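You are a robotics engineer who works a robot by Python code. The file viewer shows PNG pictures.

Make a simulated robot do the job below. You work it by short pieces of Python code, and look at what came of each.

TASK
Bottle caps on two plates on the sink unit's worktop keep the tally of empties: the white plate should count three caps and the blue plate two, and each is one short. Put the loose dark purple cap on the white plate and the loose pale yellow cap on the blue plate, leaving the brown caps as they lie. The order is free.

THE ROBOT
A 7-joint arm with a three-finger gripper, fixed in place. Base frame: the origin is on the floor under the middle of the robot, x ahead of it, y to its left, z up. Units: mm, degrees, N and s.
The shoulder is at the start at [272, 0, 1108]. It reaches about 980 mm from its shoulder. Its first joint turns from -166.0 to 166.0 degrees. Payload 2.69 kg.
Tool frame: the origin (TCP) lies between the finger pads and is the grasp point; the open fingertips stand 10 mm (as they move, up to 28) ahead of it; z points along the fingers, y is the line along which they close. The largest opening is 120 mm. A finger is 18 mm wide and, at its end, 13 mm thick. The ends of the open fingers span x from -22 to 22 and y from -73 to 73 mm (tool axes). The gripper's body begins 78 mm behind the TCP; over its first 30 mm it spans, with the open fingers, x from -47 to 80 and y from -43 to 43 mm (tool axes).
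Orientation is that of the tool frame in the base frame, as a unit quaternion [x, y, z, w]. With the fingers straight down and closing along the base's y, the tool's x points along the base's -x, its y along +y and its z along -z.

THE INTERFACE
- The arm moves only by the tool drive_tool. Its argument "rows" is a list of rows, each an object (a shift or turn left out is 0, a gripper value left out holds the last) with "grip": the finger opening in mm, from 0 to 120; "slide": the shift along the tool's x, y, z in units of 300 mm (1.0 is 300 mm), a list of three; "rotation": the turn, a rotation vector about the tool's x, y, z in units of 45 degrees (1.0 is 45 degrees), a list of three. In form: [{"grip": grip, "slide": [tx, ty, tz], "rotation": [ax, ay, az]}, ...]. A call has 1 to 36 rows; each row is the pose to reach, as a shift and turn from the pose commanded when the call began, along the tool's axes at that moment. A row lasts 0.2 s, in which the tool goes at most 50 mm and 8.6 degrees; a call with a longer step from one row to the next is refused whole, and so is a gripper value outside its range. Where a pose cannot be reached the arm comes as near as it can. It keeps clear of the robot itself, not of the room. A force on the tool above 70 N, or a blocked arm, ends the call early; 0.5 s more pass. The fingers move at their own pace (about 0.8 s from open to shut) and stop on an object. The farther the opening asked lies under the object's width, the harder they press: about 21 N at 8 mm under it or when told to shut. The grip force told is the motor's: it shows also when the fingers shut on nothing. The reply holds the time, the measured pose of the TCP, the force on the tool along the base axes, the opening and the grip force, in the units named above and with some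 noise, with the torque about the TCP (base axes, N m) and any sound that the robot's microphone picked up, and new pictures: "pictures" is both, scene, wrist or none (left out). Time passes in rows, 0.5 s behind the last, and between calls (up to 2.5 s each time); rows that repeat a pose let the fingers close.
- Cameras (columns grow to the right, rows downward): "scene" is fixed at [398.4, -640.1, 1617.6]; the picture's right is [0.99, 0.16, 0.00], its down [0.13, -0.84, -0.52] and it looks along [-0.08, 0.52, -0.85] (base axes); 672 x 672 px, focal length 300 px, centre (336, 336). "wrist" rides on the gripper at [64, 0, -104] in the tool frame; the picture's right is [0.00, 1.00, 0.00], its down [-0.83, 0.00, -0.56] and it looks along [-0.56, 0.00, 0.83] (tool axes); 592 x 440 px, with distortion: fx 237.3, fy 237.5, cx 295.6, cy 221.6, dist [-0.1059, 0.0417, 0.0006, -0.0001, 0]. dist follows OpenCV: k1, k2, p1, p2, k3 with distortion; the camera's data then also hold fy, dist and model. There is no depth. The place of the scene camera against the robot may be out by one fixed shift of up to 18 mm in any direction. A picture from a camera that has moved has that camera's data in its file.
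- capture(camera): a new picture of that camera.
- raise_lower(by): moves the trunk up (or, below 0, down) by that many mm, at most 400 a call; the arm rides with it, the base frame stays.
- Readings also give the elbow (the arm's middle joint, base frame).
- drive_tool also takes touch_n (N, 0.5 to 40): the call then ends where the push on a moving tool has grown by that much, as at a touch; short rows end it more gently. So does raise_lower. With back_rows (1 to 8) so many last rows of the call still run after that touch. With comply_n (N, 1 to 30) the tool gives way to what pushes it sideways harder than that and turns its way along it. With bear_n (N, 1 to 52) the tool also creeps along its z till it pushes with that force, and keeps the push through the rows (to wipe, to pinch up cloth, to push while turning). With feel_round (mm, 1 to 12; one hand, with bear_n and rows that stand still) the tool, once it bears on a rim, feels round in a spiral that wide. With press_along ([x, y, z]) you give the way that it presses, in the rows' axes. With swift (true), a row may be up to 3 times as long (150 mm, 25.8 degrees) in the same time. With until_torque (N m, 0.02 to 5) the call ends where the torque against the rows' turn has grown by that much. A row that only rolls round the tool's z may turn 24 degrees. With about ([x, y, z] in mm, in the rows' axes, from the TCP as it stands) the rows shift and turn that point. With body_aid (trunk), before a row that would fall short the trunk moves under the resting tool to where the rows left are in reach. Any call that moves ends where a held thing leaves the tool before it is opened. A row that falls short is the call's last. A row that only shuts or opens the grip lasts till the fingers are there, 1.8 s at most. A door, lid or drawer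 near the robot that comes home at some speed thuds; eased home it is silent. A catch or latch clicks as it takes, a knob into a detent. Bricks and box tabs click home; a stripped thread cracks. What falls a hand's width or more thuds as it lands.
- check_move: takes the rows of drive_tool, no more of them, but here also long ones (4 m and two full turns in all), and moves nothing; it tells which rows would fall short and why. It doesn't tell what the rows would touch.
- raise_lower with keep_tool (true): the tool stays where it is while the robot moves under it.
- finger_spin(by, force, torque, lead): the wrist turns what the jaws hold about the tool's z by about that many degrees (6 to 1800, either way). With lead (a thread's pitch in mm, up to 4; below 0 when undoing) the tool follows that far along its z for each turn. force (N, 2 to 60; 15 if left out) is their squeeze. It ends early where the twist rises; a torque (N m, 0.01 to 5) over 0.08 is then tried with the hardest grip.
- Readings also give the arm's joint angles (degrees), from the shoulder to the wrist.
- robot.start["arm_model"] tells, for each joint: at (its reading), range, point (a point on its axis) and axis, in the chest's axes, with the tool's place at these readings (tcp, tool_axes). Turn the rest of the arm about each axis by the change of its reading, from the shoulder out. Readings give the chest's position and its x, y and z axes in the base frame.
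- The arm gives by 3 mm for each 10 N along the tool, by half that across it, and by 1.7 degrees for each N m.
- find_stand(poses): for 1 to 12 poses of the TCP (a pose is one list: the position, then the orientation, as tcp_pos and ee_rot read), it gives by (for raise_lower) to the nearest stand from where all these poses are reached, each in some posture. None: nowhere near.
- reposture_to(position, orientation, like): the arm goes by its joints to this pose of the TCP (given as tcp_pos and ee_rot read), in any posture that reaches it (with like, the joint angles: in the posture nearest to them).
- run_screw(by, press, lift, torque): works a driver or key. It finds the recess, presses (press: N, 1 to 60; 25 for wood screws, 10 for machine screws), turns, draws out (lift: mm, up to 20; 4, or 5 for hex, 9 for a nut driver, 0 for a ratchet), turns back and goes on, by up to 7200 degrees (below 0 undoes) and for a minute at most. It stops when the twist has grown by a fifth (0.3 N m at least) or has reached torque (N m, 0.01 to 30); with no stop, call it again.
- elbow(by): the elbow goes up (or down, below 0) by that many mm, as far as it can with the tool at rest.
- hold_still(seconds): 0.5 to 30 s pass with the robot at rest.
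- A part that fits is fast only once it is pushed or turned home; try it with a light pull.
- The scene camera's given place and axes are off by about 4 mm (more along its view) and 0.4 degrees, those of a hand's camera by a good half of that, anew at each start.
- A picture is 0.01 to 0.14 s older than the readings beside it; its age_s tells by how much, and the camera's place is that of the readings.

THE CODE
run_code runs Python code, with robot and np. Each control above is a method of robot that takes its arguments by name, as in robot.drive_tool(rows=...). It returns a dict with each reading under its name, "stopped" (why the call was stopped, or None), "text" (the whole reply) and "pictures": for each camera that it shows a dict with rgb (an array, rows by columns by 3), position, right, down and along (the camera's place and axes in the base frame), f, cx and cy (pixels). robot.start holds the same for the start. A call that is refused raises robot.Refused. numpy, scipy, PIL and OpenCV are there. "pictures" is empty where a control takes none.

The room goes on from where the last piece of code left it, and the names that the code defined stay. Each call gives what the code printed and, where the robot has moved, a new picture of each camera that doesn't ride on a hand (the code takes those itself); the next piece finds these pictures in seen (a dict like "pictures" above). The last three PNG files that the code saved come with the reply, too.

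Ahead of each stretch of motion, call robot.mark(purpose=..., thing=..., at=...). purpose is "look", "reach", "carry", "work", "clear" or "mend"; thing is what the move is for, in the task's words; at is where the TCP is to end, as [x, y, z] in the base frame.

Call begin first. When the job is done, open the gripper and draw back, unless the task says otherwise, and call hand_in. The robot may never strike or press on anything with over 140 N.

Request:
begin()

```text
The code runs in /workdir/runs/start0.
time: 0.0
tcp_pos: [698.1, -102.1, 1132.2]
ee_rot: [0.0, 1.0, -0.001, 0.0]
force: [0.6, -0.6, 0.1]
moment: [0.03, 0.02, -0.01]
finger_gap: 119.9
finger_force: 0.0
joint angles: [11.9, 10.1, -1.7, 105.9, 0.4, 64.1, -13.8]
elbow: [372.6, -23.0, 1488.2]
trunk travel left (down, up): [-405.0, 181.0]
chest position: [272.7, 0.7, 1105.2]
chest axes: [[1.0, 0.0, -0.0008], [0.0, 1.0, 0.0], [0.0008, 0.0, 1.0]]
at 0 s; pictures: scene
```

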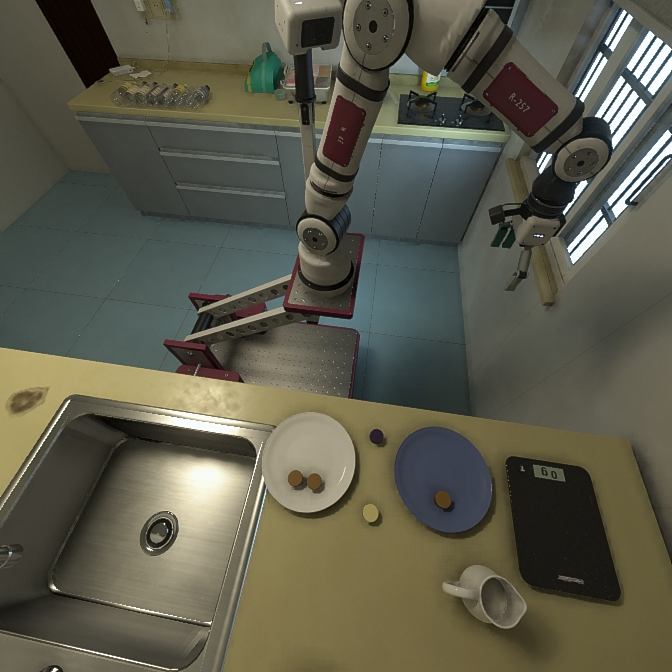

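```python
from PIL import Image
import cv2
s=robot.start
print({k:v for k,v in s.items() if k not in('pictures',)})
sc=s['pictures']['scene']
print({k:v for k,v in sc.items() if k!='rgb'})
Image.fromarray(sc['rgb']).crop((240,380,540,580)).resize((1500,1000),Image.BICUBIC).save('a.png')
w=robot.capture(camera='wrist')
print(w['text'])
wp=w['pictures']['wrist']
print({k:v for k,v in wp.items() if k!='rgb'})
Image.fromarray(wp['rgb']).resize((1184,880),Image.BICUBIC).save('b.png')
```

```text
{'stopped': None, 'text': 'time: 0.0\ntcp_pos: [698.1, -102.1, 1132.2]\nee_rot: [0.0, 1.0, -0.001, 0.0]\nforce: [0.6, -0.6, 0.1]\nmoment: [0.03, 0.02, -0.01]\nfinger_gap: 119.9\nfinger_force: 0.0\njoint angles: [11.9, 10.1, -1.7, 105.9, 0.4, 64.1, -13.8]\nelbow: [372.6, -23.0, 1488.2]\ntrunk travel left (down, up): [-405.0, 181.0]\nchest position: [272.7, 0.7, 1105.2]\nchest axes: [[1.0, 0.0, -0.0008], [0.0, 1.0, 0.0], [0.0008, 0.0, 1.0]]', 'time': 0.0, 'tcp_pos': [698.1, -102.1, 1132.2], 'ee_rot': [0.0, 1.0, -0.001, 0.0], 'force': [0.6, -0.6, 0.1], 'moment': [0.03, 0.02, -0.01], 'finger_gap': 119.9, 'finger_force': 0.0, 'joint angles': [11.9, 10.1, -1.7, 105.9, 0.4, 64.1, -13.8], 'elbow': [372.6, -23.0, 1488.2], 'trunk travel left (down, up)': [-405.0, 181.0], 'chest position': [272.7, 0.7, 1105.2], 'chest axes': [[1.0, 0.0, -0.0008], [0.0, 1.0, 0.0], [0.0008, 0.0, 1.0]], 'arm_model': {'at': [11.93, 10.06, -1.7, 105.88, 0.36, 64.06, -13.76], 'range': [[-164.0, 164.0], [-84.0, 118.0], [-147.0, 147.0], [2.0, 147.0], [-164.0, 164.0], [-115.0, 115.0], [-172.0, 172.0]], 'point': [[-0.8, 0.0, -156.3], [-0.9, 0.0, 1.5], [19.1, -4.3, 117.3], [102.7, -23.2, 381.0], [216.3, -50.7, 367.1], [423.0, -101.3, 263.8], [423.1, -101.3, 193.8]], 'axis': [[0.0008, 0.0, -1.0], [0.2067, 0.9784, 0.0002],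 [0.1701, -0.0361, 0.9848], [0.2352, 0.9719, -0.005], [0.8739, -0.2137, -0.4366], [0.2379, 0.9713, 0.0007], [0.001, 0.0004, -1.0]], 'slides': [False, False, False, False, False, False, False], 'tcp': [423.2, -101.2, 28.4], 'tool_axes': [[-1.0, 0.0, -0.001], [0.0, 1.0, 0.0004], [0.001, 0.0004, -1.0]]}}
{'position': array([ 398.4, -640.1, 1617.6]), 'right': array([0.9878, 0.1558, 0.    ]), 'down': array([ 0.1327, -0.8411, -0.5244]), 'along': array([-0.0817,  0.518 , -0.8515]), 'f': 300.1, 'cx': 336.0, 'cy': 336.0, 'age_s': 0.083}
taken
{'position': array([ 634.2, -101.9, 1235.6]), 'right': array([-0.0053,  1.    ,  0.0012]), 'down': array([0.8316, 0.0038, 0.5553]), 'along': array([ 0.5553,  0.0039, -0.8316]), 'f': 237.3, 'cx': 295.6, 'cy': 221.6, 'fy': 237.5, 'dist': array([-1.059e-01,  4.170e-02,  6.000e-04, -1.000e-04,  0.000e+00]), 'model': 'radial', 'age_s': 0.03}
at 0 s; pictures: a.png, b.png
```

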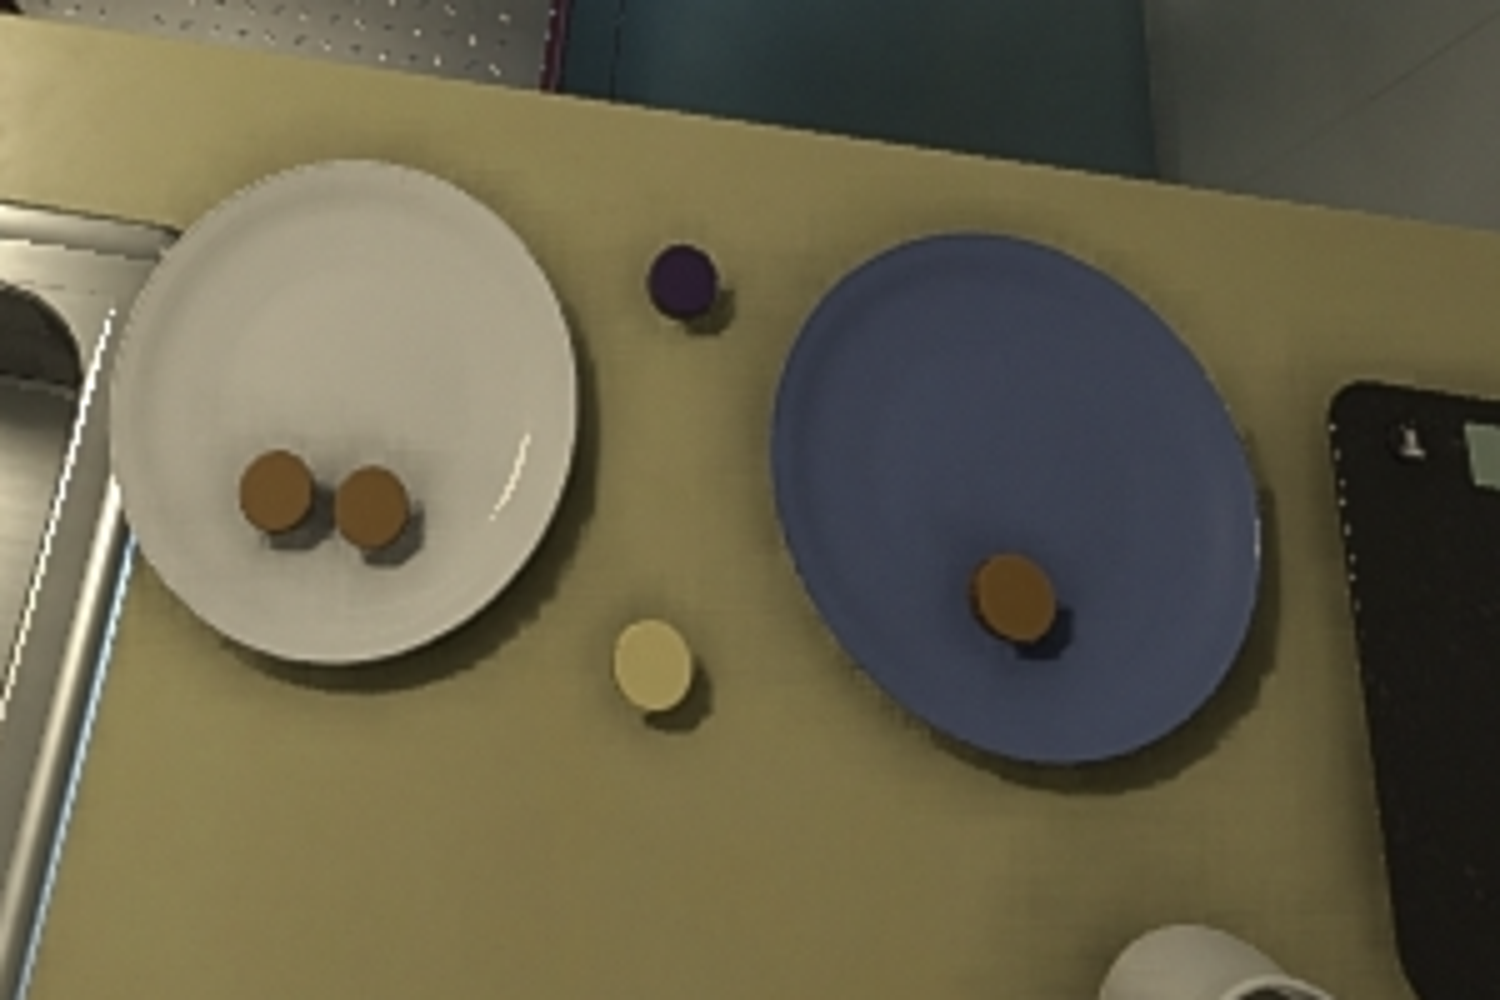

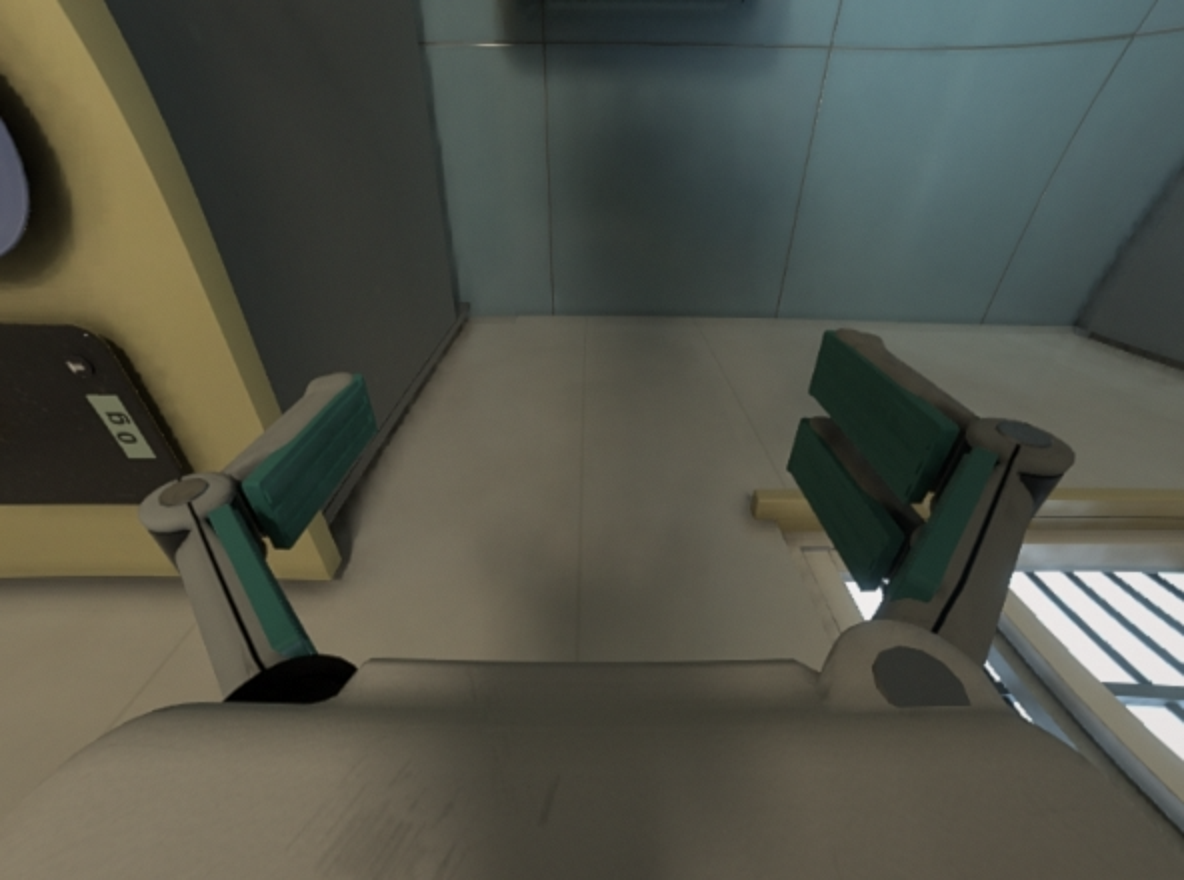

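```python
from scipy.spatial.transform import Rotation as R, Slerp
def ray(c,u,v):
    if 'dist' in c:
        K=np.array([[c['f'],0,c['cx']],[0,c['fy'],c['cy']],[0,0,1]])
        x,y=cv2.undistortPointsIter(np.array([[[u,v]]],float),K,np.array(c['dist']),None,None,(3,100,1e-9))[0,0]
    else: x,y=(u-c['cx'])/c['f'],(v-c['cy'])/c['f']
    d=x*np.array(c['right'])+y*np.array(c['down'])+np.array(c['along'])
    return np.array(c['position']),d/np.linalg.norm(d)
def onz(c,u,v,z):
    p,d=ray(c,u,v); return p+d*(z-p[2])/d[2]
def tri(*rs):
    A=np.zeros((3,3));b=np.zeros(3)
    for p,d in rs:
        M=np.eye(3)-np.outer(d,d);A+=M;b+=M@p
    X=np.linalg.solve(A,b)
    return X,[np.linalg.norm(np.cross(X-p,d)) for p,d in rs]
def proj(c,P):
    P=np.atleast_2d(P).astype(float)-c['position']
    Q=np.stack([P@c['right'],P@c['down'],P@c['along']],1)
    K=np.array([[c['f'],0,c['cx']],[0,c.get('fy',c['f']),c['cy']],[0,0,1]])
    return cv2.projectPoints(Q,np.zeros(3),np.zeros(3),K,np.array(c.get('dist',np.zeros(5))))[0][:,0]
np.set_printoptions(precision=1,suppress=True)
for a,b in [((87,394),(534,478)),((113,396),(534,464)),((154,458),(562,468)),((128,458),(565,482)),((76,368),(522,468))]:
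    print(tri(ray(wp,a[0]/2,a[1]/2),ray(sc,*b)))
Image.fromarray(sc['rgb']).crop((480,410,660,530)).resize((1440,960),Image.BICUBIC).save('a.png')
Image.fromarray(wp['rgb']).crop((0,130,240,310)).resize((1440,1080),Image.BICUBIC).save('b.png')
```

```text
(array([ 798.3, -499.2,  922.4]), [np.float64(0.1810621241519094), np.float64(0.1810621241516508)])
(array([ 797.9, -472.4,  929.1]), [np.float64(1.4968786890654262), np.float64(1.4968786890651928)])
(array([ 856.4, -471.3,  928.6]), [np.float64(0.6258318656804354), np.float64(0.6258318656802603)])
(array([ 858.3, -497.8,  925.8]), [np.float64(0.4597544702207903), np.float64(0.4597544702207822)])
(array([ 772.7, -484.6,  929.5]), [np.float64(0.08163291826836937), np.float64(0.08163291826847534)])
at 0 s; pictures: a.png, b.png
```

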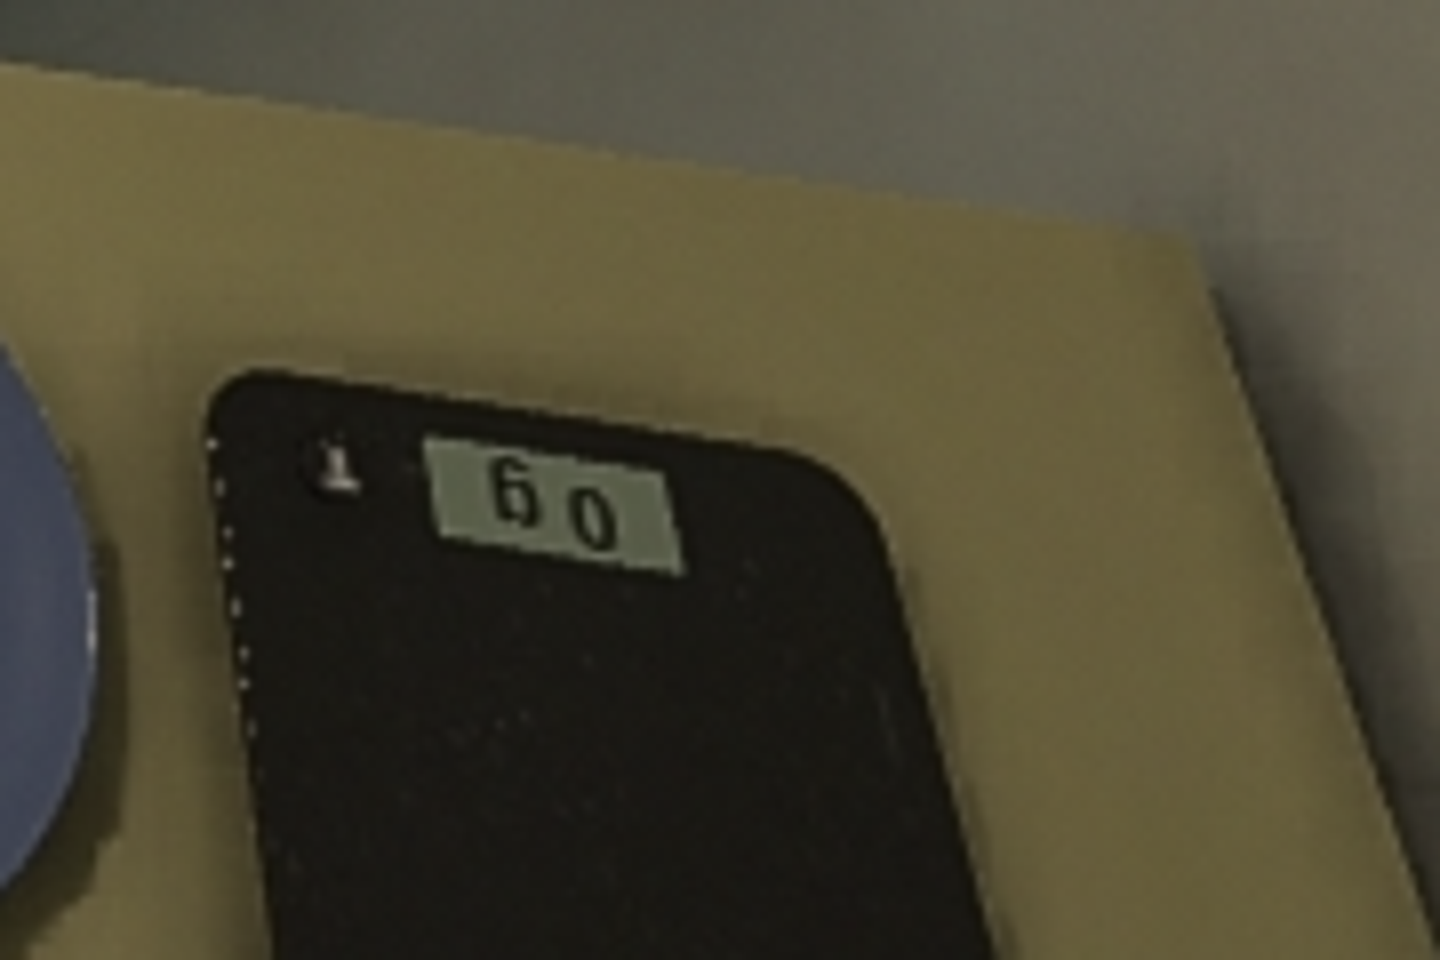

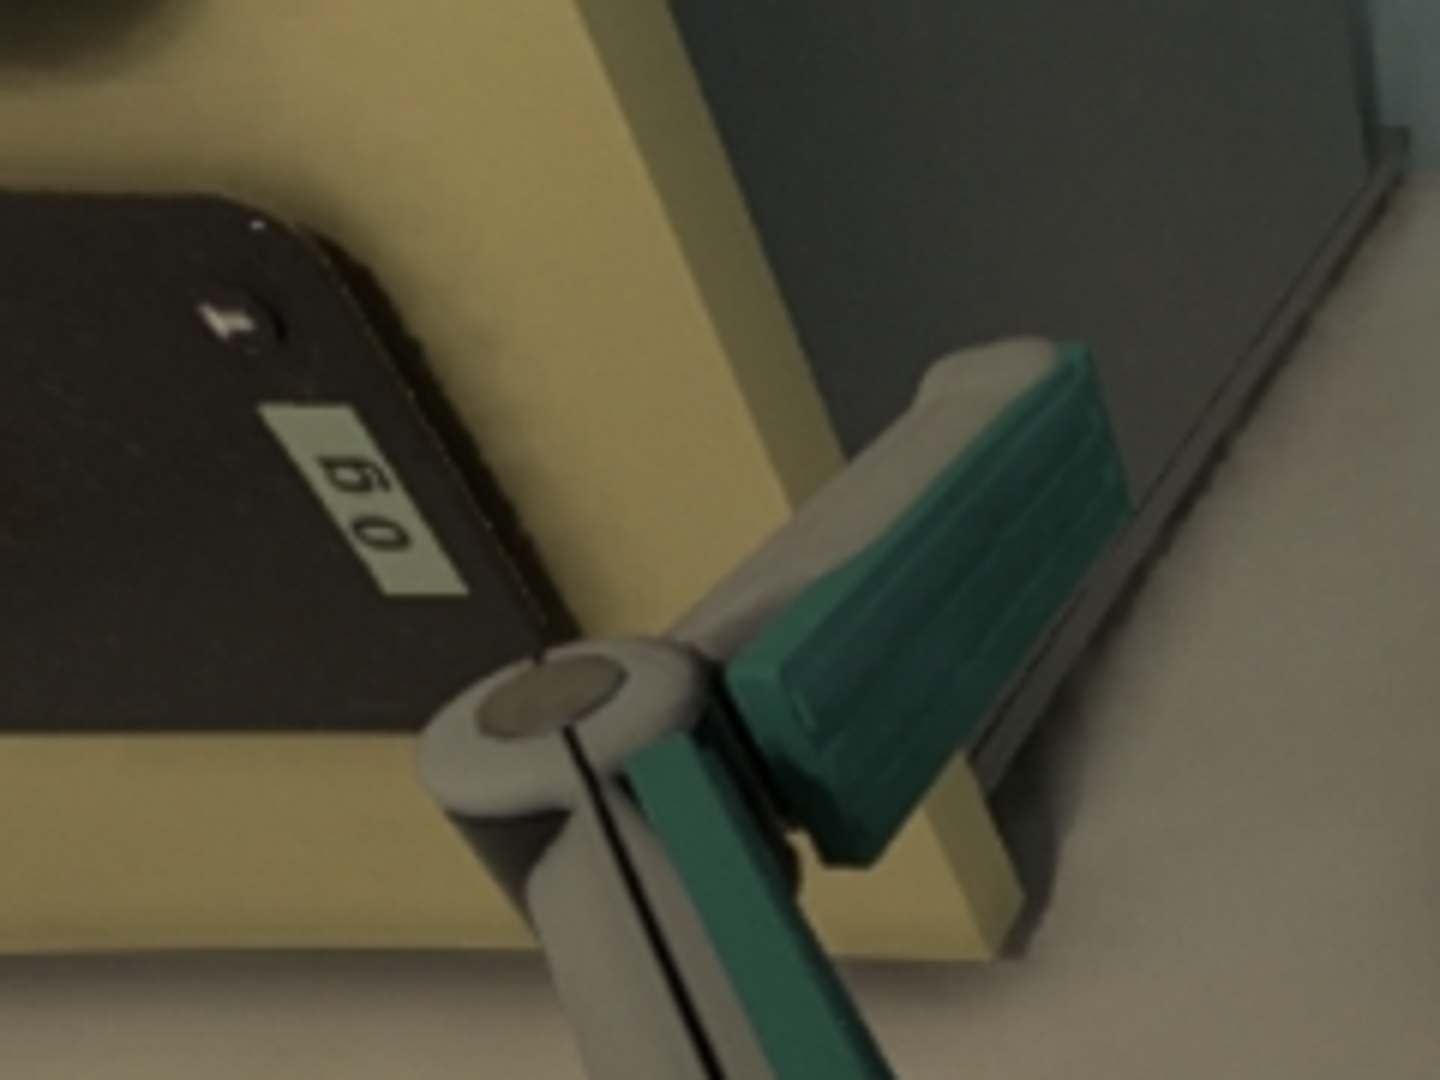

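```python
print(tri(ray(wp,990/6-.5,130+961/6-.5),ray(sc,480+1188/8-.5,410+238/8-.5)))
def S(x,y): return 240+x/5-.5,380+y/5-.5
for z in (900,915):
  for n,p in dict(purple=(684,283),pl=(648,283),pr=(719,283),yellow=(654,666),yl=(614,660),yr=(693,670),b1=(276,492),b2=(372,507),b3=(1016,598),wl=(110,420),wr=(578,400),wt=(355,159),wb=(335,663),bl=(770,445),br=(1260,550),bt=(975,233),bb=(1065,763)).items():
    print(n,onz(sc,*S(*p),z))
print(onz(sc,490,595,980))
print(proj(sc,s['tcp_pos']))
```

```text
(array([1030.4, -380.1,  909.8]), [np.float64(1.9101053554581273), np.float64(1.9101053554576608)])
purple [ 465.  -459.5  900. ]
pl [ 448.4 -462.1  900. ]
pr [ 481.1 -456.9  900. ]
yellow [ 466. -615.  900.]
yl [ 449.5 -615.5  900. ]
yr [ 482.  -613.9  900. ]
b1 [ 297.3 -575.6  900. ]
b2 [ 339.7 -574.9  900. ]
b3 [ 614.1 -566.7  900. ]
wl [ 217.7 -558.6  900. ]
wr [ 422.5 -517.9  900. ]
wt [ 301.8 -425.7  900. ]
wb [ 335.9 -634.5  900. ]
bl [ 508.5 -523.2  900. ]
br [ 717.6 -532.1  900. ]
bt [ 599.2 -414.9  900. ]
bb [ 631.8 -622.8  900. ]
purple [ 463.6 -463.2  915. ]
pl [ 447.4 -465.8  915. ]
pr [ 479.3 -460.8  915. ]
yellow [ 464.6 -615.5  915. ]
yl [ 448.4 -616.   915. ]
yr [ 480.3 -614.5  915. ]
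b1 [ 299.4 -576.9  915. ]
b2 [ 340.9 -576.2  915. ]
b3 [ 609.6 -568.2  915. ]
wl [ 221.5 -560.3  915. ]
wr [ 422.  -520.4  915. ]
wt [ 303.8 -430.2  915. ]
wb [ 337.2 -634.6  915. ]
bl [ 506.2 -525.6  915. ]
br [ 710.9 -534.4  915. ]
bt [ 595.  -419.6  915. ]
bb [ 627.  -623.1  915. ]
[ 662.3 -702.7  980. ]
[[506.8 264.9]]
at 0 s; pictures: none, as the robot has not moved
```

```python
from scipy.interpolate import CubicSpline
cmdP=np.array(s['tcp_pos']); cmdR=R.from_quat(s['ee_rot']); cmdG=120.
DOWN=R.from_quat([0,1,0,0])
def plan(pts,rot=None,grip=None,step=42,n=None):
    # Bezier path through control points, eased in arc length
    from math import comb
    C=np.array([cmdP]+[np.array(p,float) for p in pts]); k=len(C)-1
    t=np.linspace(0,1,400)
    B=sum(comb(k,i)*(t**i*(1-t)**(k-i))[:,None]*C[i] for i in range(k+1))
    L=np.r_[0,np.cumsum(np.linalg.norm(np.diff(B,axis=0),axis=1))]
    rot=rot or DOWN
    rv=(cmdR.inv()*rot).as_rotvec(degrees=True)
    n=n or int(max(3,np.ceil(1.5*L[-1]/step),np.ceil(1.5*np.linalg.norm(rv)/8)))
    rows=[]
    for i in range(1,n+1):
        u=i/n; e=3*u*u-2*u**3
        P=np.array([np.interp(e*L[-1],L,B[:,j]) for j in range(3)])
        r=dict(slide=(cmdR.inv().apply(P-cmdP)/300).tolist(),rotation=(rv*e/45).tolist())
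        if grip is not None: r['grip']=float(grip)
        rows.append(r)
    return rows,C[-1],rot
def go(pts,rot=None,grip=None,step=42,n=None,**kw):
    global cmdP,cmdR,last
    rows,P,rot=plan(pts,rot,grip,step,n)
    last=robot.drive_tool(rows=rows,**kw)
    print(last['text'])
    if last['stopped']: cmdP=np.array(last['tcp_pos']);cmdR=R.from_quat(last['ee_rot'])
    else: cmdP,cmdR=P,rot
    return last
for p in ([463,-464,1010],[463,-464,930],[322,-510,935],[464,-615,930],[609,-505,935]):
    print(robot.check_move(rows=plan([p])[0])['text'])
robot.mark(purpose='reach',thing='dark purple cap',at=[463,-464,1005])
r=go([[520,-400,1110],[463,-464,1060],[463,-464,1005]],grip=56,step=46)
w1=robot.capture(camera='wrist')['pictures']['wrist']; r1=r
Image.fromarray(w1['rgb']).resize((1776,1320),Image.BICUBIC).save('b.png')
```

```text
every row is in reach
every row is in reach
every row is in reach
every row is in reach
every row is in reach
time: 4.3
tcp_pos: [462.2, -462.9, 1007.9]
ee_rot: [0.0, 1.0, -0.001, -0.001]
force: [-0.7, -0.2, 0.5]
moment: [0.0, -0.01, 0.02]
finger_gap: 56.4
finger_force: 0.0
joint angles: [53.8, 27.7, -18.2, 104.0, 10.8, 50.1, -77.0]
elbow: [387.0, -182.6, 1437.9]
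joints allow a turn about the tool's z of: [290.0, -160.0]
trunk travel left (down, up): [-405.0, 181.0]
chest position: [273.7, -0.1, 1106.4]
chest axes: [[1.0, 0.0, -0.0007], [0.0, 1.0, 0.0006], [0.0007, -0.0006, 1.0]]
at 4 s; pictures: scene, b.png
```

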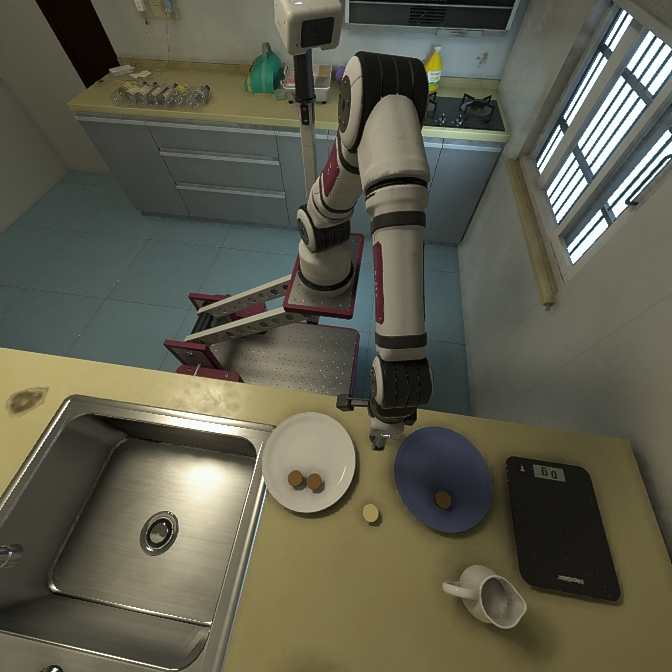

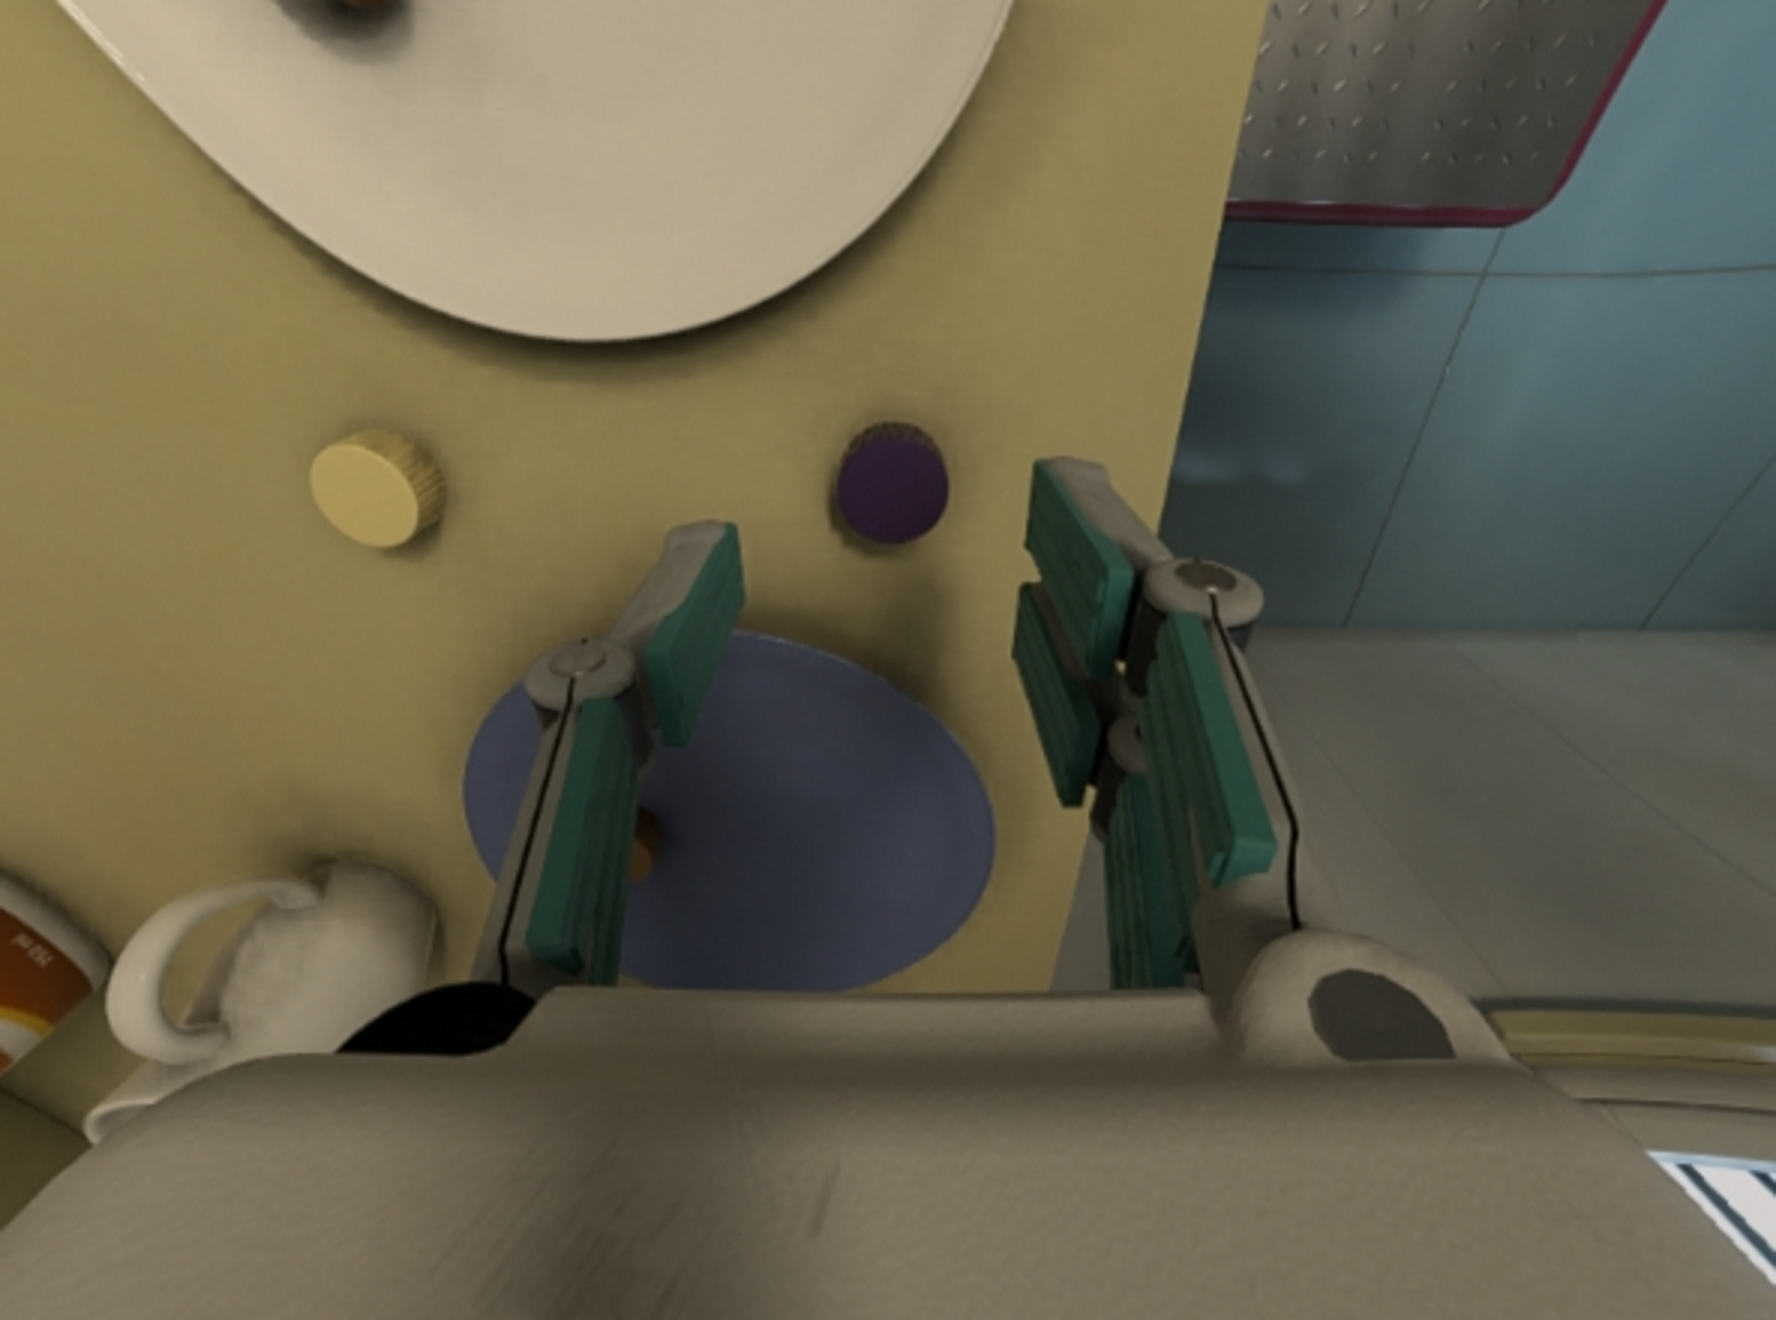

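```python
def W(x,y): return x/3-.5,y/3-.5
print(w1['position'])
print('purple',tri(ray(w1,*W(893,489)),ray(sc,*S(686,283))))
print('yellow',tri(ray(w1,*W(364,496)),ray(sc,*S(655,665))))
for z in (905,915,925,935):
    print(z,'p',onz(w1,*W(893,489),z),np.linalg.norm(onz(w1,*W(838,489),z)-onz(w1,*W(949,489),z)),'y',onz(w1,*W(364,496),z), 'edge',onz(w1,*W(1226,200),z),onz(wp,577/6,130,z), 'scene',onz(sc,*S(686,283),z),onz(sc,*S(655,665),z))
# fingertips
def ony(c,u,v,y):
    p,d=ray(c,u,v); return p+d*(y-p[1])/d[1]
T=np.array(r1['tcp_pos'])
for p,y in [((736,525),-28.2),((746,600),-28.2),((1034,463),28.2),((1025,545),28.2),((1020,587),28.2),((1012,655),28.2)]:
    print(ony(w1,*W(*p),T[1]+y)-T)
T=np.array(s['tcp_pos'])
for p,y in [((362,375),-60),((377,428),-60),((825,331),60),((808,390),60),((802,418),60),((787,468),60)]:
    print(ony(wp,p[0]/2-.5,p[1]/2-.5,T[1]+y)-T)
Image.fromarray(w1['rgb']).crop((90,120,370,230)).resize((1960,770),Image.BICUBIC).save('b.png')
```

```text
[ 398.  -463.2 1109.8]
purple (array([ 465.3, -462.5,  917.2]), [np.float64(1.5107655267916613), np.float64(1.5107655267916231)])
yellow (array([ 465.2, -615.1,  919.2]), [np.float64(0.655637356237906), np.float64(0.6556373562379031)])
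905 p [ 470.8 -461.3  905. ] 33.117557215793305 y [ 470.9 -626.2  905. ] edge [ 393.6 -378.4  905. ] [ 701.7 -380.7  905. ] scene [ 465.4 -460.6  905. ] [ 465.9 -614.8  905. ]
915 p [ 467.2 -461.4  915. ] 31.500488992365913 y [ 467.3 -618.3  915. ] edge [ 393.9 -382.5  915. ] [ 699.7 -372.3  915. ] scene [ 464.5 -463.1  915. ] [ 465.  -615.1  915. ]
925 p [ 463.7 -461.5  925. ] 29.883420768938525 y [ 463.8 -610.3  925. ] edge [ 394.1 -386.6  925. ] [ 697.6 -363.8  925. ] scene [ 463.5 -465.6  925. ] [ 464.  -615.5  925. ]
935 p [ 460.1 -461.6  935. ] 28.266352545511072 y [ 460.2 -602.3  935. ] edge [ 394.3 -390.8  935. ] [ 695.6 -355.4  935. ] scene [ 462.6 -468.1  935. ] [ 463.1 -615.8  935. ]
[-13.5 -28.2 -21.5]
[  2.9 -28.2 -22.6]
[-21.8  28.2 -33. ]
[ -4.5  28.2 -33. ]
[  5.3  28.2 -33.2]
[ 22.6  28.2 -33.3]
[-11.1 -60.   -8. ]
[  5.4 -60.   -8.2]
[-23.   60.  -10.4]
[ -5.8  60.  -10.9]
[  2.6  60.  -10. ]
[ 20.5  60.  -10.4]
at 4 s; pictures: b.png
```

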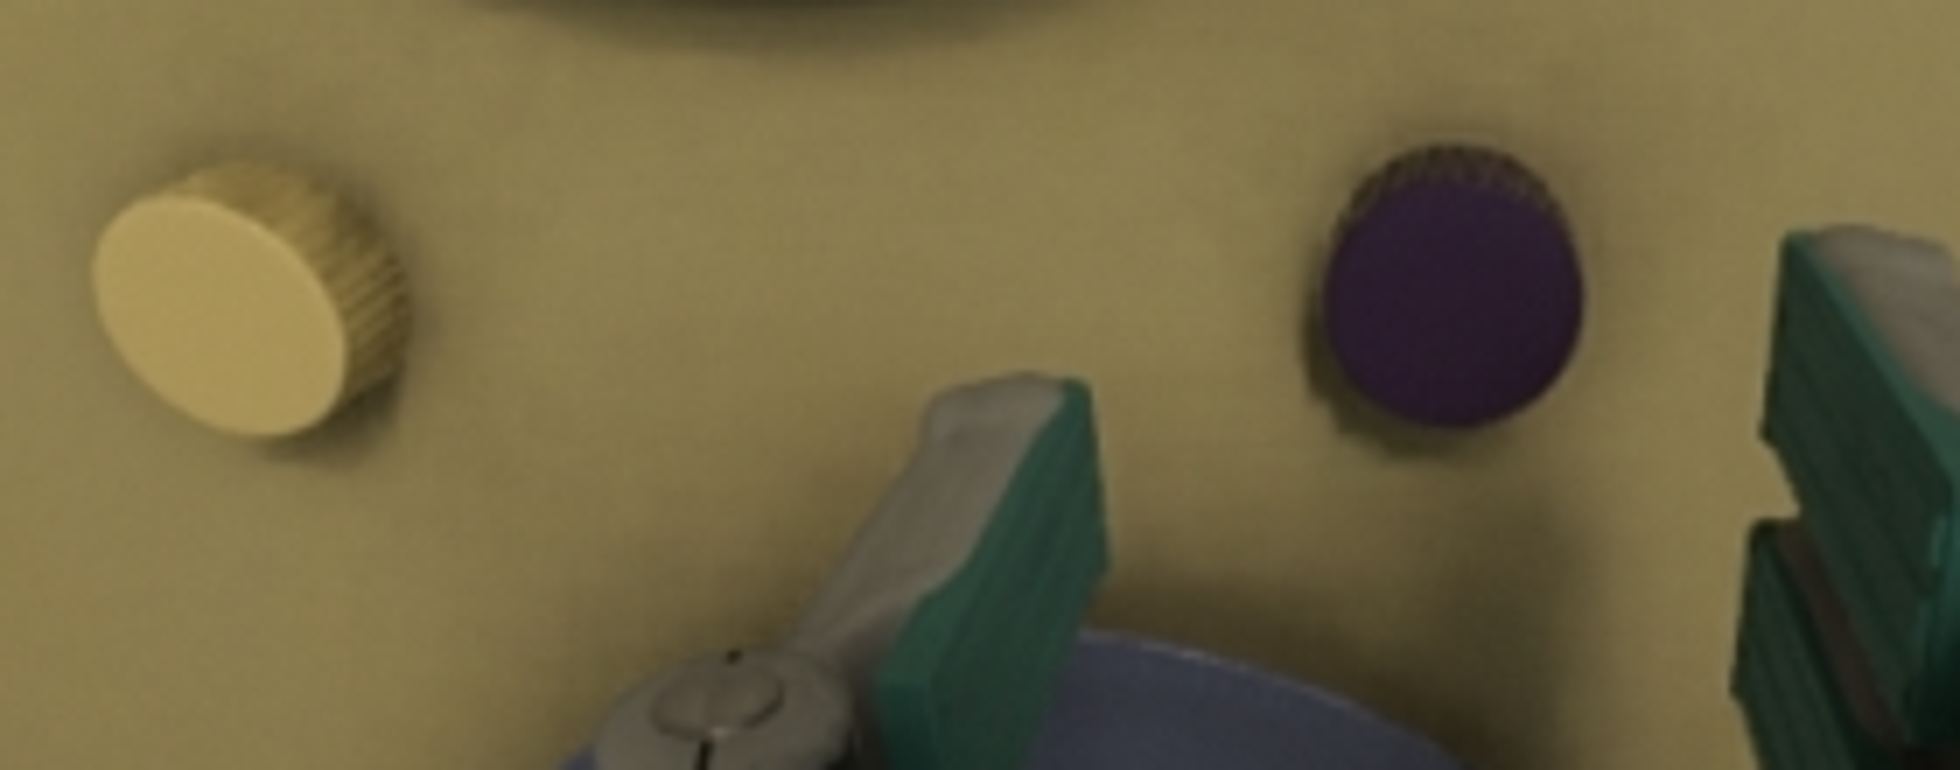

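```python
from scipy.optimize import least_squares
def Z7(x,y): return 90+x/7-.5,120+y/7-.5
def circ(P):
    P=np.array(P)[:,:2];A=np.c_[2*P,np.ones(len(P))];c=np.linalg.lstsq(A,(P**2).sum(1),rcond=None)[0]
    r=np.sqrt(c[2]+c[0]**2+c[1]**2);return c[:2],round(r,1),round(np.std(np.linalg.norm(P-c[:2],axis=1)),2)
yt=[(94,270),(120,212),(180,195),(260,222),(322,285),(346,355),(325,415),(265,437),(180,405),(118,340)]
yb=[(240,163),(300,175),(360,222),(400,280),(410,325),(400,368)]
pt=[(1323,305),(1355,222),(1455,178),(1550,220),(1584,300),(1545,390),(1452,429),(1360,390)]
for z in (918,922,926):
    c,rr,e=circ([onz(w1,*Z7(*p),z) for p in yt])
    f=least_squares(lambda h:[np.linalg.norm(onz(w1,*Z7(*p),h[0])[:2]-c)-rr for p in yb],[905])
    print(z,c,rr,e,f.x,f.fun,circ([onz(w1,*Z7(*p),z) for p in pt]))
ww=[(57,0),(150,100),(250,195),(400,291),(600,341),(750,305),(870,222),(960,112),(1013,0)]
ws=[(110,420),(578,400),(355,159),(335,663),(180,235),(500,600),(520,245),(160,575)]
bw=[(740,630),(850,661),(950,733),(996,835),(960,925),(860,985),(520,685),(463,785),(490,870)]
bs=[(770,445),(1260,550),(975,233),(1065,763),(840,290),(1190,360),(860,662),(1210,695)]
for z in (915,920,925,930,935):
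    print(z,circ([onz(w1,*W(*p),z) for p in ww]),circ([onz(sc,*S(*p),z) for p in ws]))
    print('   ',circ([onz(w1,*W(*p),z) for p in bw]),circ([onz(sc,*S(*p),z) for p in bs]))
```

```text
918 [ 466.6 -615.6] 15.6 0.21 [903.8] [ 0.1 -0.1 -0.7  0.   0.6  1.3] (array([ 467. , -461.5]), np.float64(15.6), np.float64(0.08))
922 [ 465.2 -612.4] 15.3 0.21 [908.1] [ 0.1 -0.1 -0.7  0.   0.6  1.3] (array([ 465.6, -461.5]), np.float64(15.3), np.float64(0.08))
926 [ 463.7 -609.2] 14.9 0.21 [912.3] [ 0.1 -0.1 -0.7  0.   0.6  1.3] (array([ 464.1, -461.5]), np.float64(15.0), np.float64(0.08))
915 (array([ 319. , -536.7]), np.float64(107.2), np.float64(0.37)) (array([ 319.9, -533.1]), np.float64(103.2), np.float64(1.43))
    (array([ 618.8, -525.7]), np.float64(106.0), np.float64(0.6)) (array([ 609.1, -522.3]), np.float64(101.9), np.float64(1.2))
920 (array([ 321.1, -534.8]), np.float64(104.5), np.float64(0.36)) (array([ 320.5, -533.9]), np.float64(102.4), np.float64(1.42))
    (array([ 613.2, -524.1]), np.float64(103.2), np.float64(0.59)) (array([ 607.6, -523.1]), np.float64(101.2), np.float64(1.19))
925 (array([ 323.1, -532.9]), np.float64(101.7), np.float64(0.35)) (array([ 321. , -534.6]), np.float64(101.7), np.float64(1.41))
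    (array([ 607.5, -522.5]), np.float64(100.5), np.float64(0.57)) (array([ 606.1, -524. ]), np.float64(100.5), np.float64(1.18))
930 (array([ 325.1, -531. ]), np.float64(99.0), np.float64(0.35)) (array([ 321.6, -535.4]), np.float64(101.0), np.float64(1.4))
    (array([ 601.8, -520.9]), np.float64(97.8), np.float64(0.56)) (array([ 604.6, -524.8]), np.float64(99.8), np.float64(1.17))
935 (array([ 327.1, -529.1]), np.float64(96.2), np.float64(0.34)) (array([ 322.1, -536.2]), np.float64(100.2), np.float64(1.39))
    (array([ 596.2, -519.3]), np.float64(95.1), np.float64(0.54)) (array([ 603.1, -525.7]), np.float64(99.0), np.float64(1.17))
at 4 s; pictures: none, as the robot has not moved
```

```python
robot.mark(purpose='reach',thing='dark purple cap',at=[466,-462,938])
r2=go([[466.5,-462,975],[466.5,-462,938]],step=20)
w2=robot.capture(camera='wrist')['pictures']['wrist']
print(w2['position'])
Image.fromarray(w2['rgb']).resize((1776,1320),Image.BICUBIC).save('b.png')
```

```text
time: 5.8
tcp_pos: [464.1, -460.0, 939.1]
ee_rot: [0.0, 1.0, 0.001, -0.002]
force: [0.5, 0.0, -0.3]
moment: [0.01, 0.0, -0.02]
finger_gap: 56.4
finger_force: 0.0
joint angles: [55.1, 33.6, -16.0, 107.1, 13.2, 41.1, -78.6]
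elbow: [403.6, -210.5, 1417.1]
joints allow a turn about the tool's z of: [290.0, -160.0]
trunk travel left (down, up): [-405.0, 181.0]
chest position: [273.8, -0.2, 1106.4]
chest axes: [[1.0, 0.0, -0.0007], [0.0, 1.0, 0.0008], [0.0007, -0.0008, 1.0]]
[ 400.9 -460.6 1042.7]
at 6 s; pictures: scene, b.png
```

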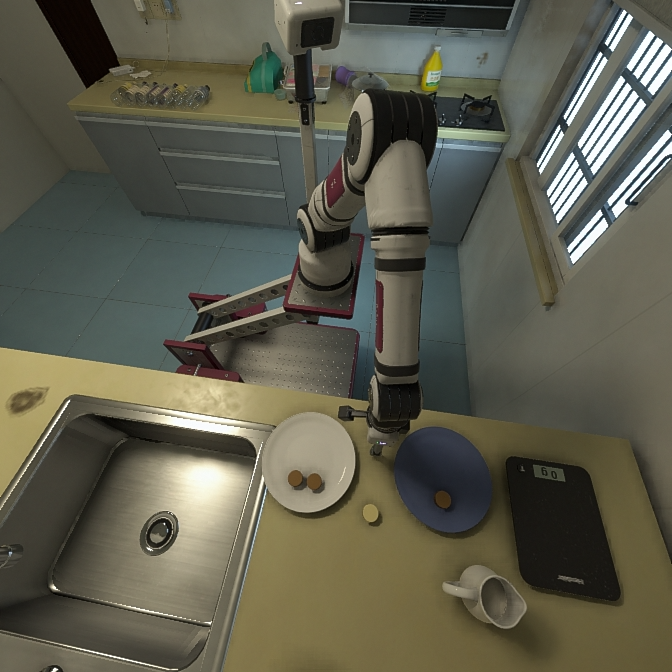

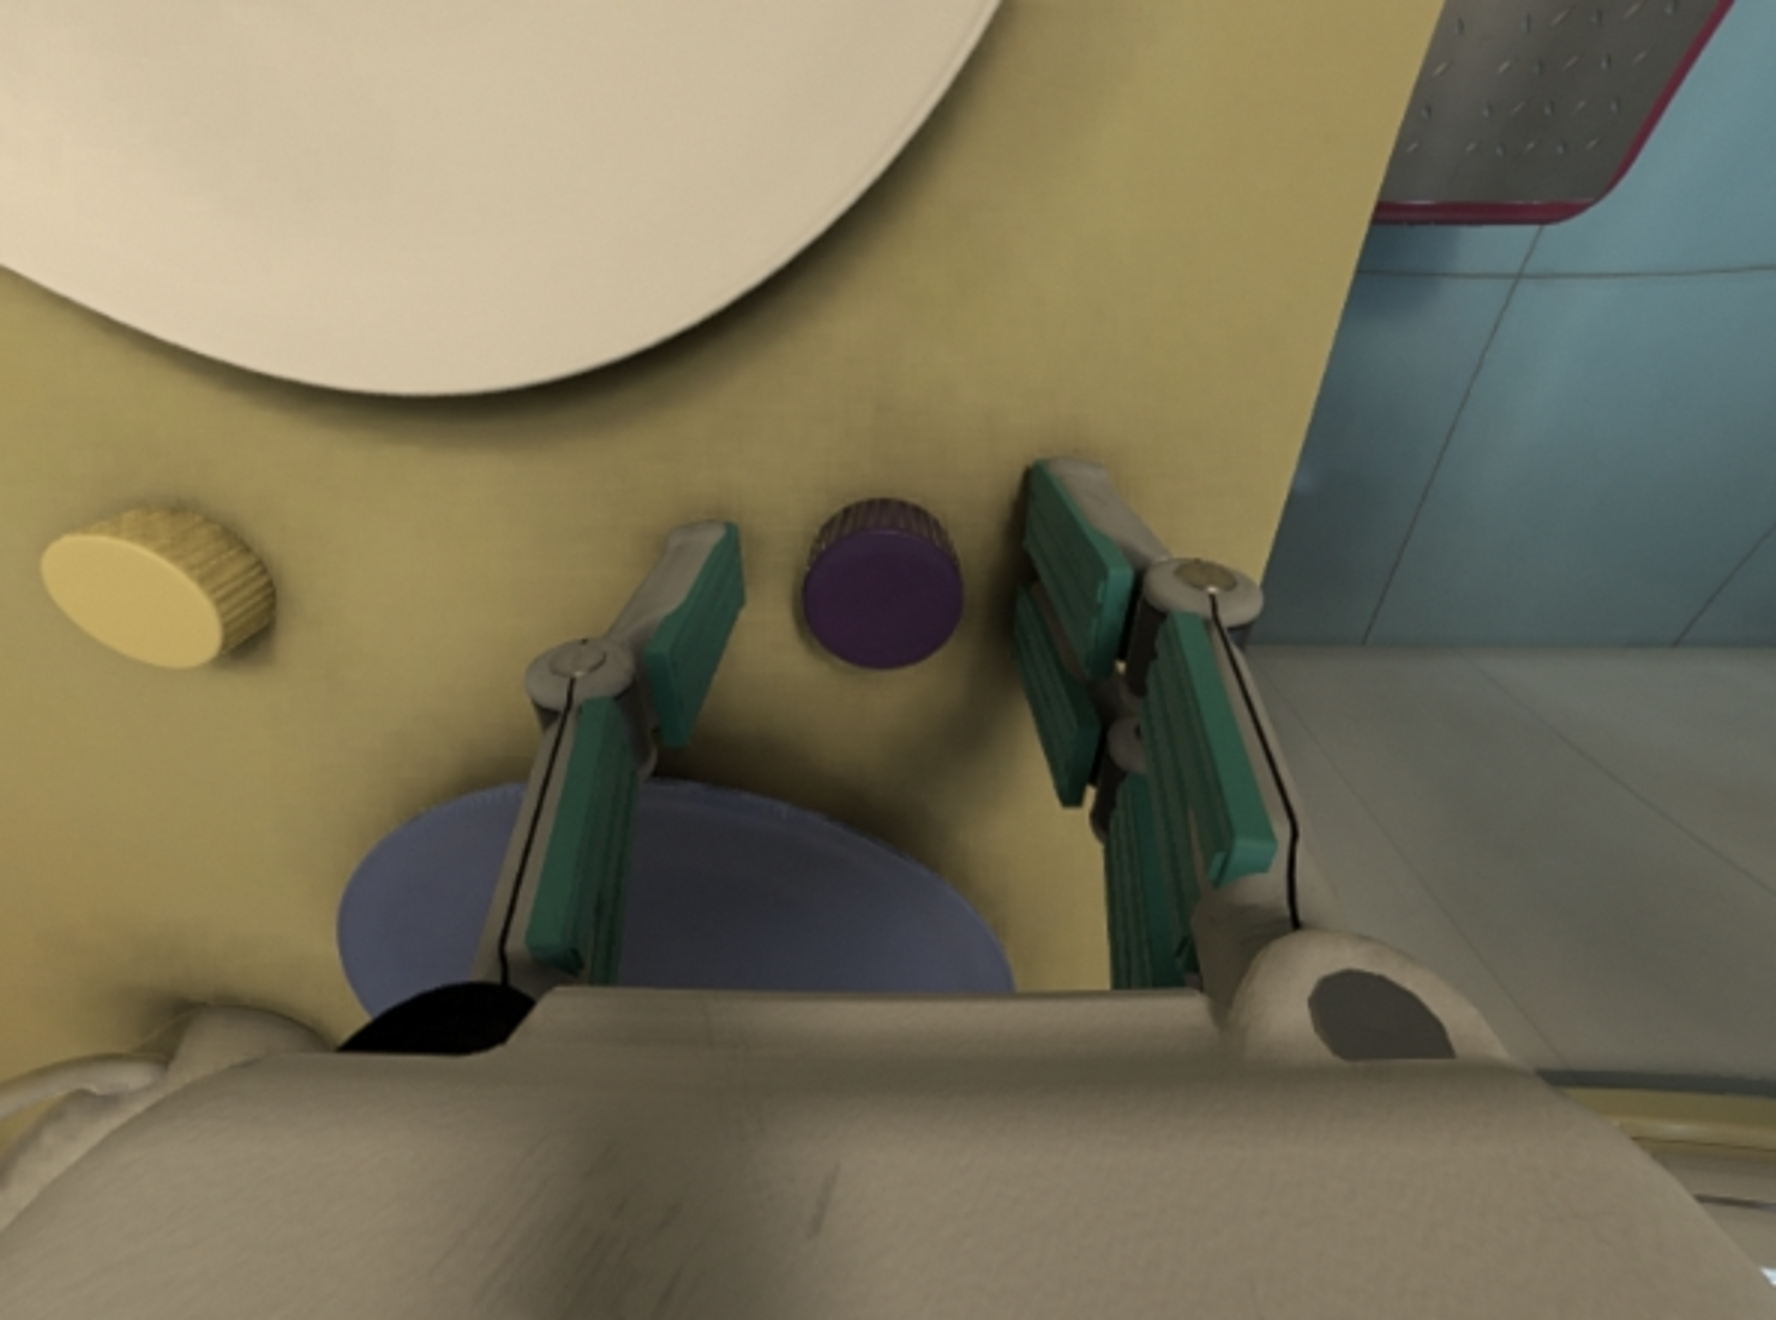

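```python
yt2=[(42,570),(55,543),(90,533),(150,550),(205,595),(222,636),(210,659),(178,668),(120,651),(62,610)]
pt2=[(803,598),(826,549),(883,529),(940,549),(963,597),(940,646),(884,669),(826,647)]
for z in (916,919,922,925):
    print(z,circ([onz(w1,*Z7(*p),z) for p in yt]),circ([onz(w2,*W(*p),z) for p in yt2]))
    print('   ',circ([onz(w1,*Z7(*p),z) for p in pt]),circ([onz(w2,*W(*p),z) for p in pt2]))
def onx(c,u,v,x):
    p,d=ray(c,u,v); return p+d*(x-p[0])/d[0]
for z in (908,912,916):
    print([onz(w2,*W(*p),z) for p in [(736,525),(746,600),(1034,463),(1025,545),(1020,587),(1012,655)]])
```

```text
916 (array([ 467.3, -617.1]), np.float64(15.8), np.float64(0.22)) (array([ 469.5, -621.3]), np.float64(16.2), np.float64(0.18))
    (array([ 467.7, -461.4]), np.float64(15.8), np.float64(0.08)) (array([ 469.4, -461.1]), np.float64(16.0), np.float64(0.13))
919 (array([ 466.2, -614.8]), np.float64(15.5), np.float64(0.21)) (array([ 467.8, -617.5]), np.float64(15.8), np.float64(0.18))
    (array([ 466.7, -461.5]), np.float64(15.5), np.float64(0.08)) (array([ 467.8, -461. ]), np.float64(15.6), np.float64(0.13))
922 (array([ 465.2, -612.4]), np.float64(15.3), np.float64(0.21)) (array([ 466.2, -613.7]), np.float64(15.4), np.float64(0.18))
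    (array([ 465.6, -461.5]), np.float64(15.3), np.float64(0.08)) (array([ 466.2, -461. ]), np.float64(15.3), np.float64(0.12))
925 (array([ 464.1, -610. ]), np.float64(15.0), np.float64(0.21)) (array([ 464.6, -609.8]), np.float64(15.1), np.float64(0.17))
    (array([ 464.5, -461.5]), np.float64(15.0), np.float64(0.08)) (array([ 464.6, -461. ]), np.float64(14.9), np.float64(0.12))
[array([ 456. , -490.8,  908. ]), array([ 473.2, -490.5,  908. ]), array([ 443. , -431.9,  908. ]), array([ 460.2, -431.9,  908. ]), array([ 469.9, -432. ,  908. ]), array([ 487., -432.,  908.])]
[array([ 454.4, -489.9,  912. ]), array([ 471. , -489.6,  912. ]), array([ 441.7, -432.8,  912. ]), array([ 458.4, -432.8,  912. ]), array([ 467.8, -432.8,  912. ]), array([ 484.5, -432.8,  912. ])]
[array([ 452.7, -489. ,  916. ]), array([ 468.9, -488.7,  916. ]), array([ 440.5, -433.6,  916. ]), array([ 456.7, -433.6,  916. ]), array([ 465.8, -433.7,  916. ]), array([ 481.9, -433.7,  916. ])]
at 6 s; pictures: none, as the robot has not moved
```

```python
r=robot.drive_tool(rows=[dict(grip=20)]); print(r['text'])
assert 25<r['finger_gap']<33 and not r['stopped']
robot.mark(purpose='carry',thing='dark purple cap',at=[323,-516,943])
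r3=go([[466.5,-462,1020],[324,-517,1020],[324,-517,958]],step=32)
w3=robot.capture(camera='wrist')['pictures']['wrist']
print(w3['position'])
Image.fromarray(w3['rgb']).resize((1776,1320),Image.BICUBIC).save('b.png')
```

```text
time: 6.6
tcp_pos: [464.2, -460.4, 939.6]
ee_rot: [0.0, 1.0, 0.001, -0.002]
force: [-0.8, -0.2, 2.5]
mean force: [0.31, -0.43, 0.93]
moment: [0.0, 0.0, 0.01]
finger_gap: 29.8
finger_force: 18.7
joint angles: [55.1, 33.7, -16.0, 107.0, 13.2, 41.3, -78.5]
elbow: [403.6, -210.5, 1417.1]
joints allow a turn about the tool's z of: [290.0, -160.0]
trunk travel left (down, up): [-405.0, 181.0]
chest position: [273.7, -0.2, 1106.4]
chest axes: [[1.0, 0.0, -0.0007], [0.0, 1.0, 0.0007], [0.0007, -0.0007, 1.0]]
time: 9.1
tcp_pos: [321.9, -515.6, 959.4]
ee_rot: [0.0, 1.0, 0.001, -0.002]
force: [-0.2, 0.2, 0.2]
moment: [-0.01, 0.04, 0.02]
finger_gap: 29.8
finger_force: 18.5
joint angles: [71.8, 34.0, -17.1, 102.3, 13.1, 45.7, -95.3]
elbow: [339.4, -242.1, 1412.7]
joints allow a turn about the tool's z of: [310.0, -140.0]
trunk travel left (down, up): [-405.0, 181.0]
chest position: [273.6, -0.3, 1106.4]
chest axes: [[1.0, -0.0001, -0.0006], [0.0001, 1.0, 0.0008], [0.0006, -0.0008, 1.0]]
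[ 257.8 -517.2 1064. ]
at 9 s; pictures: scene, b.png
```

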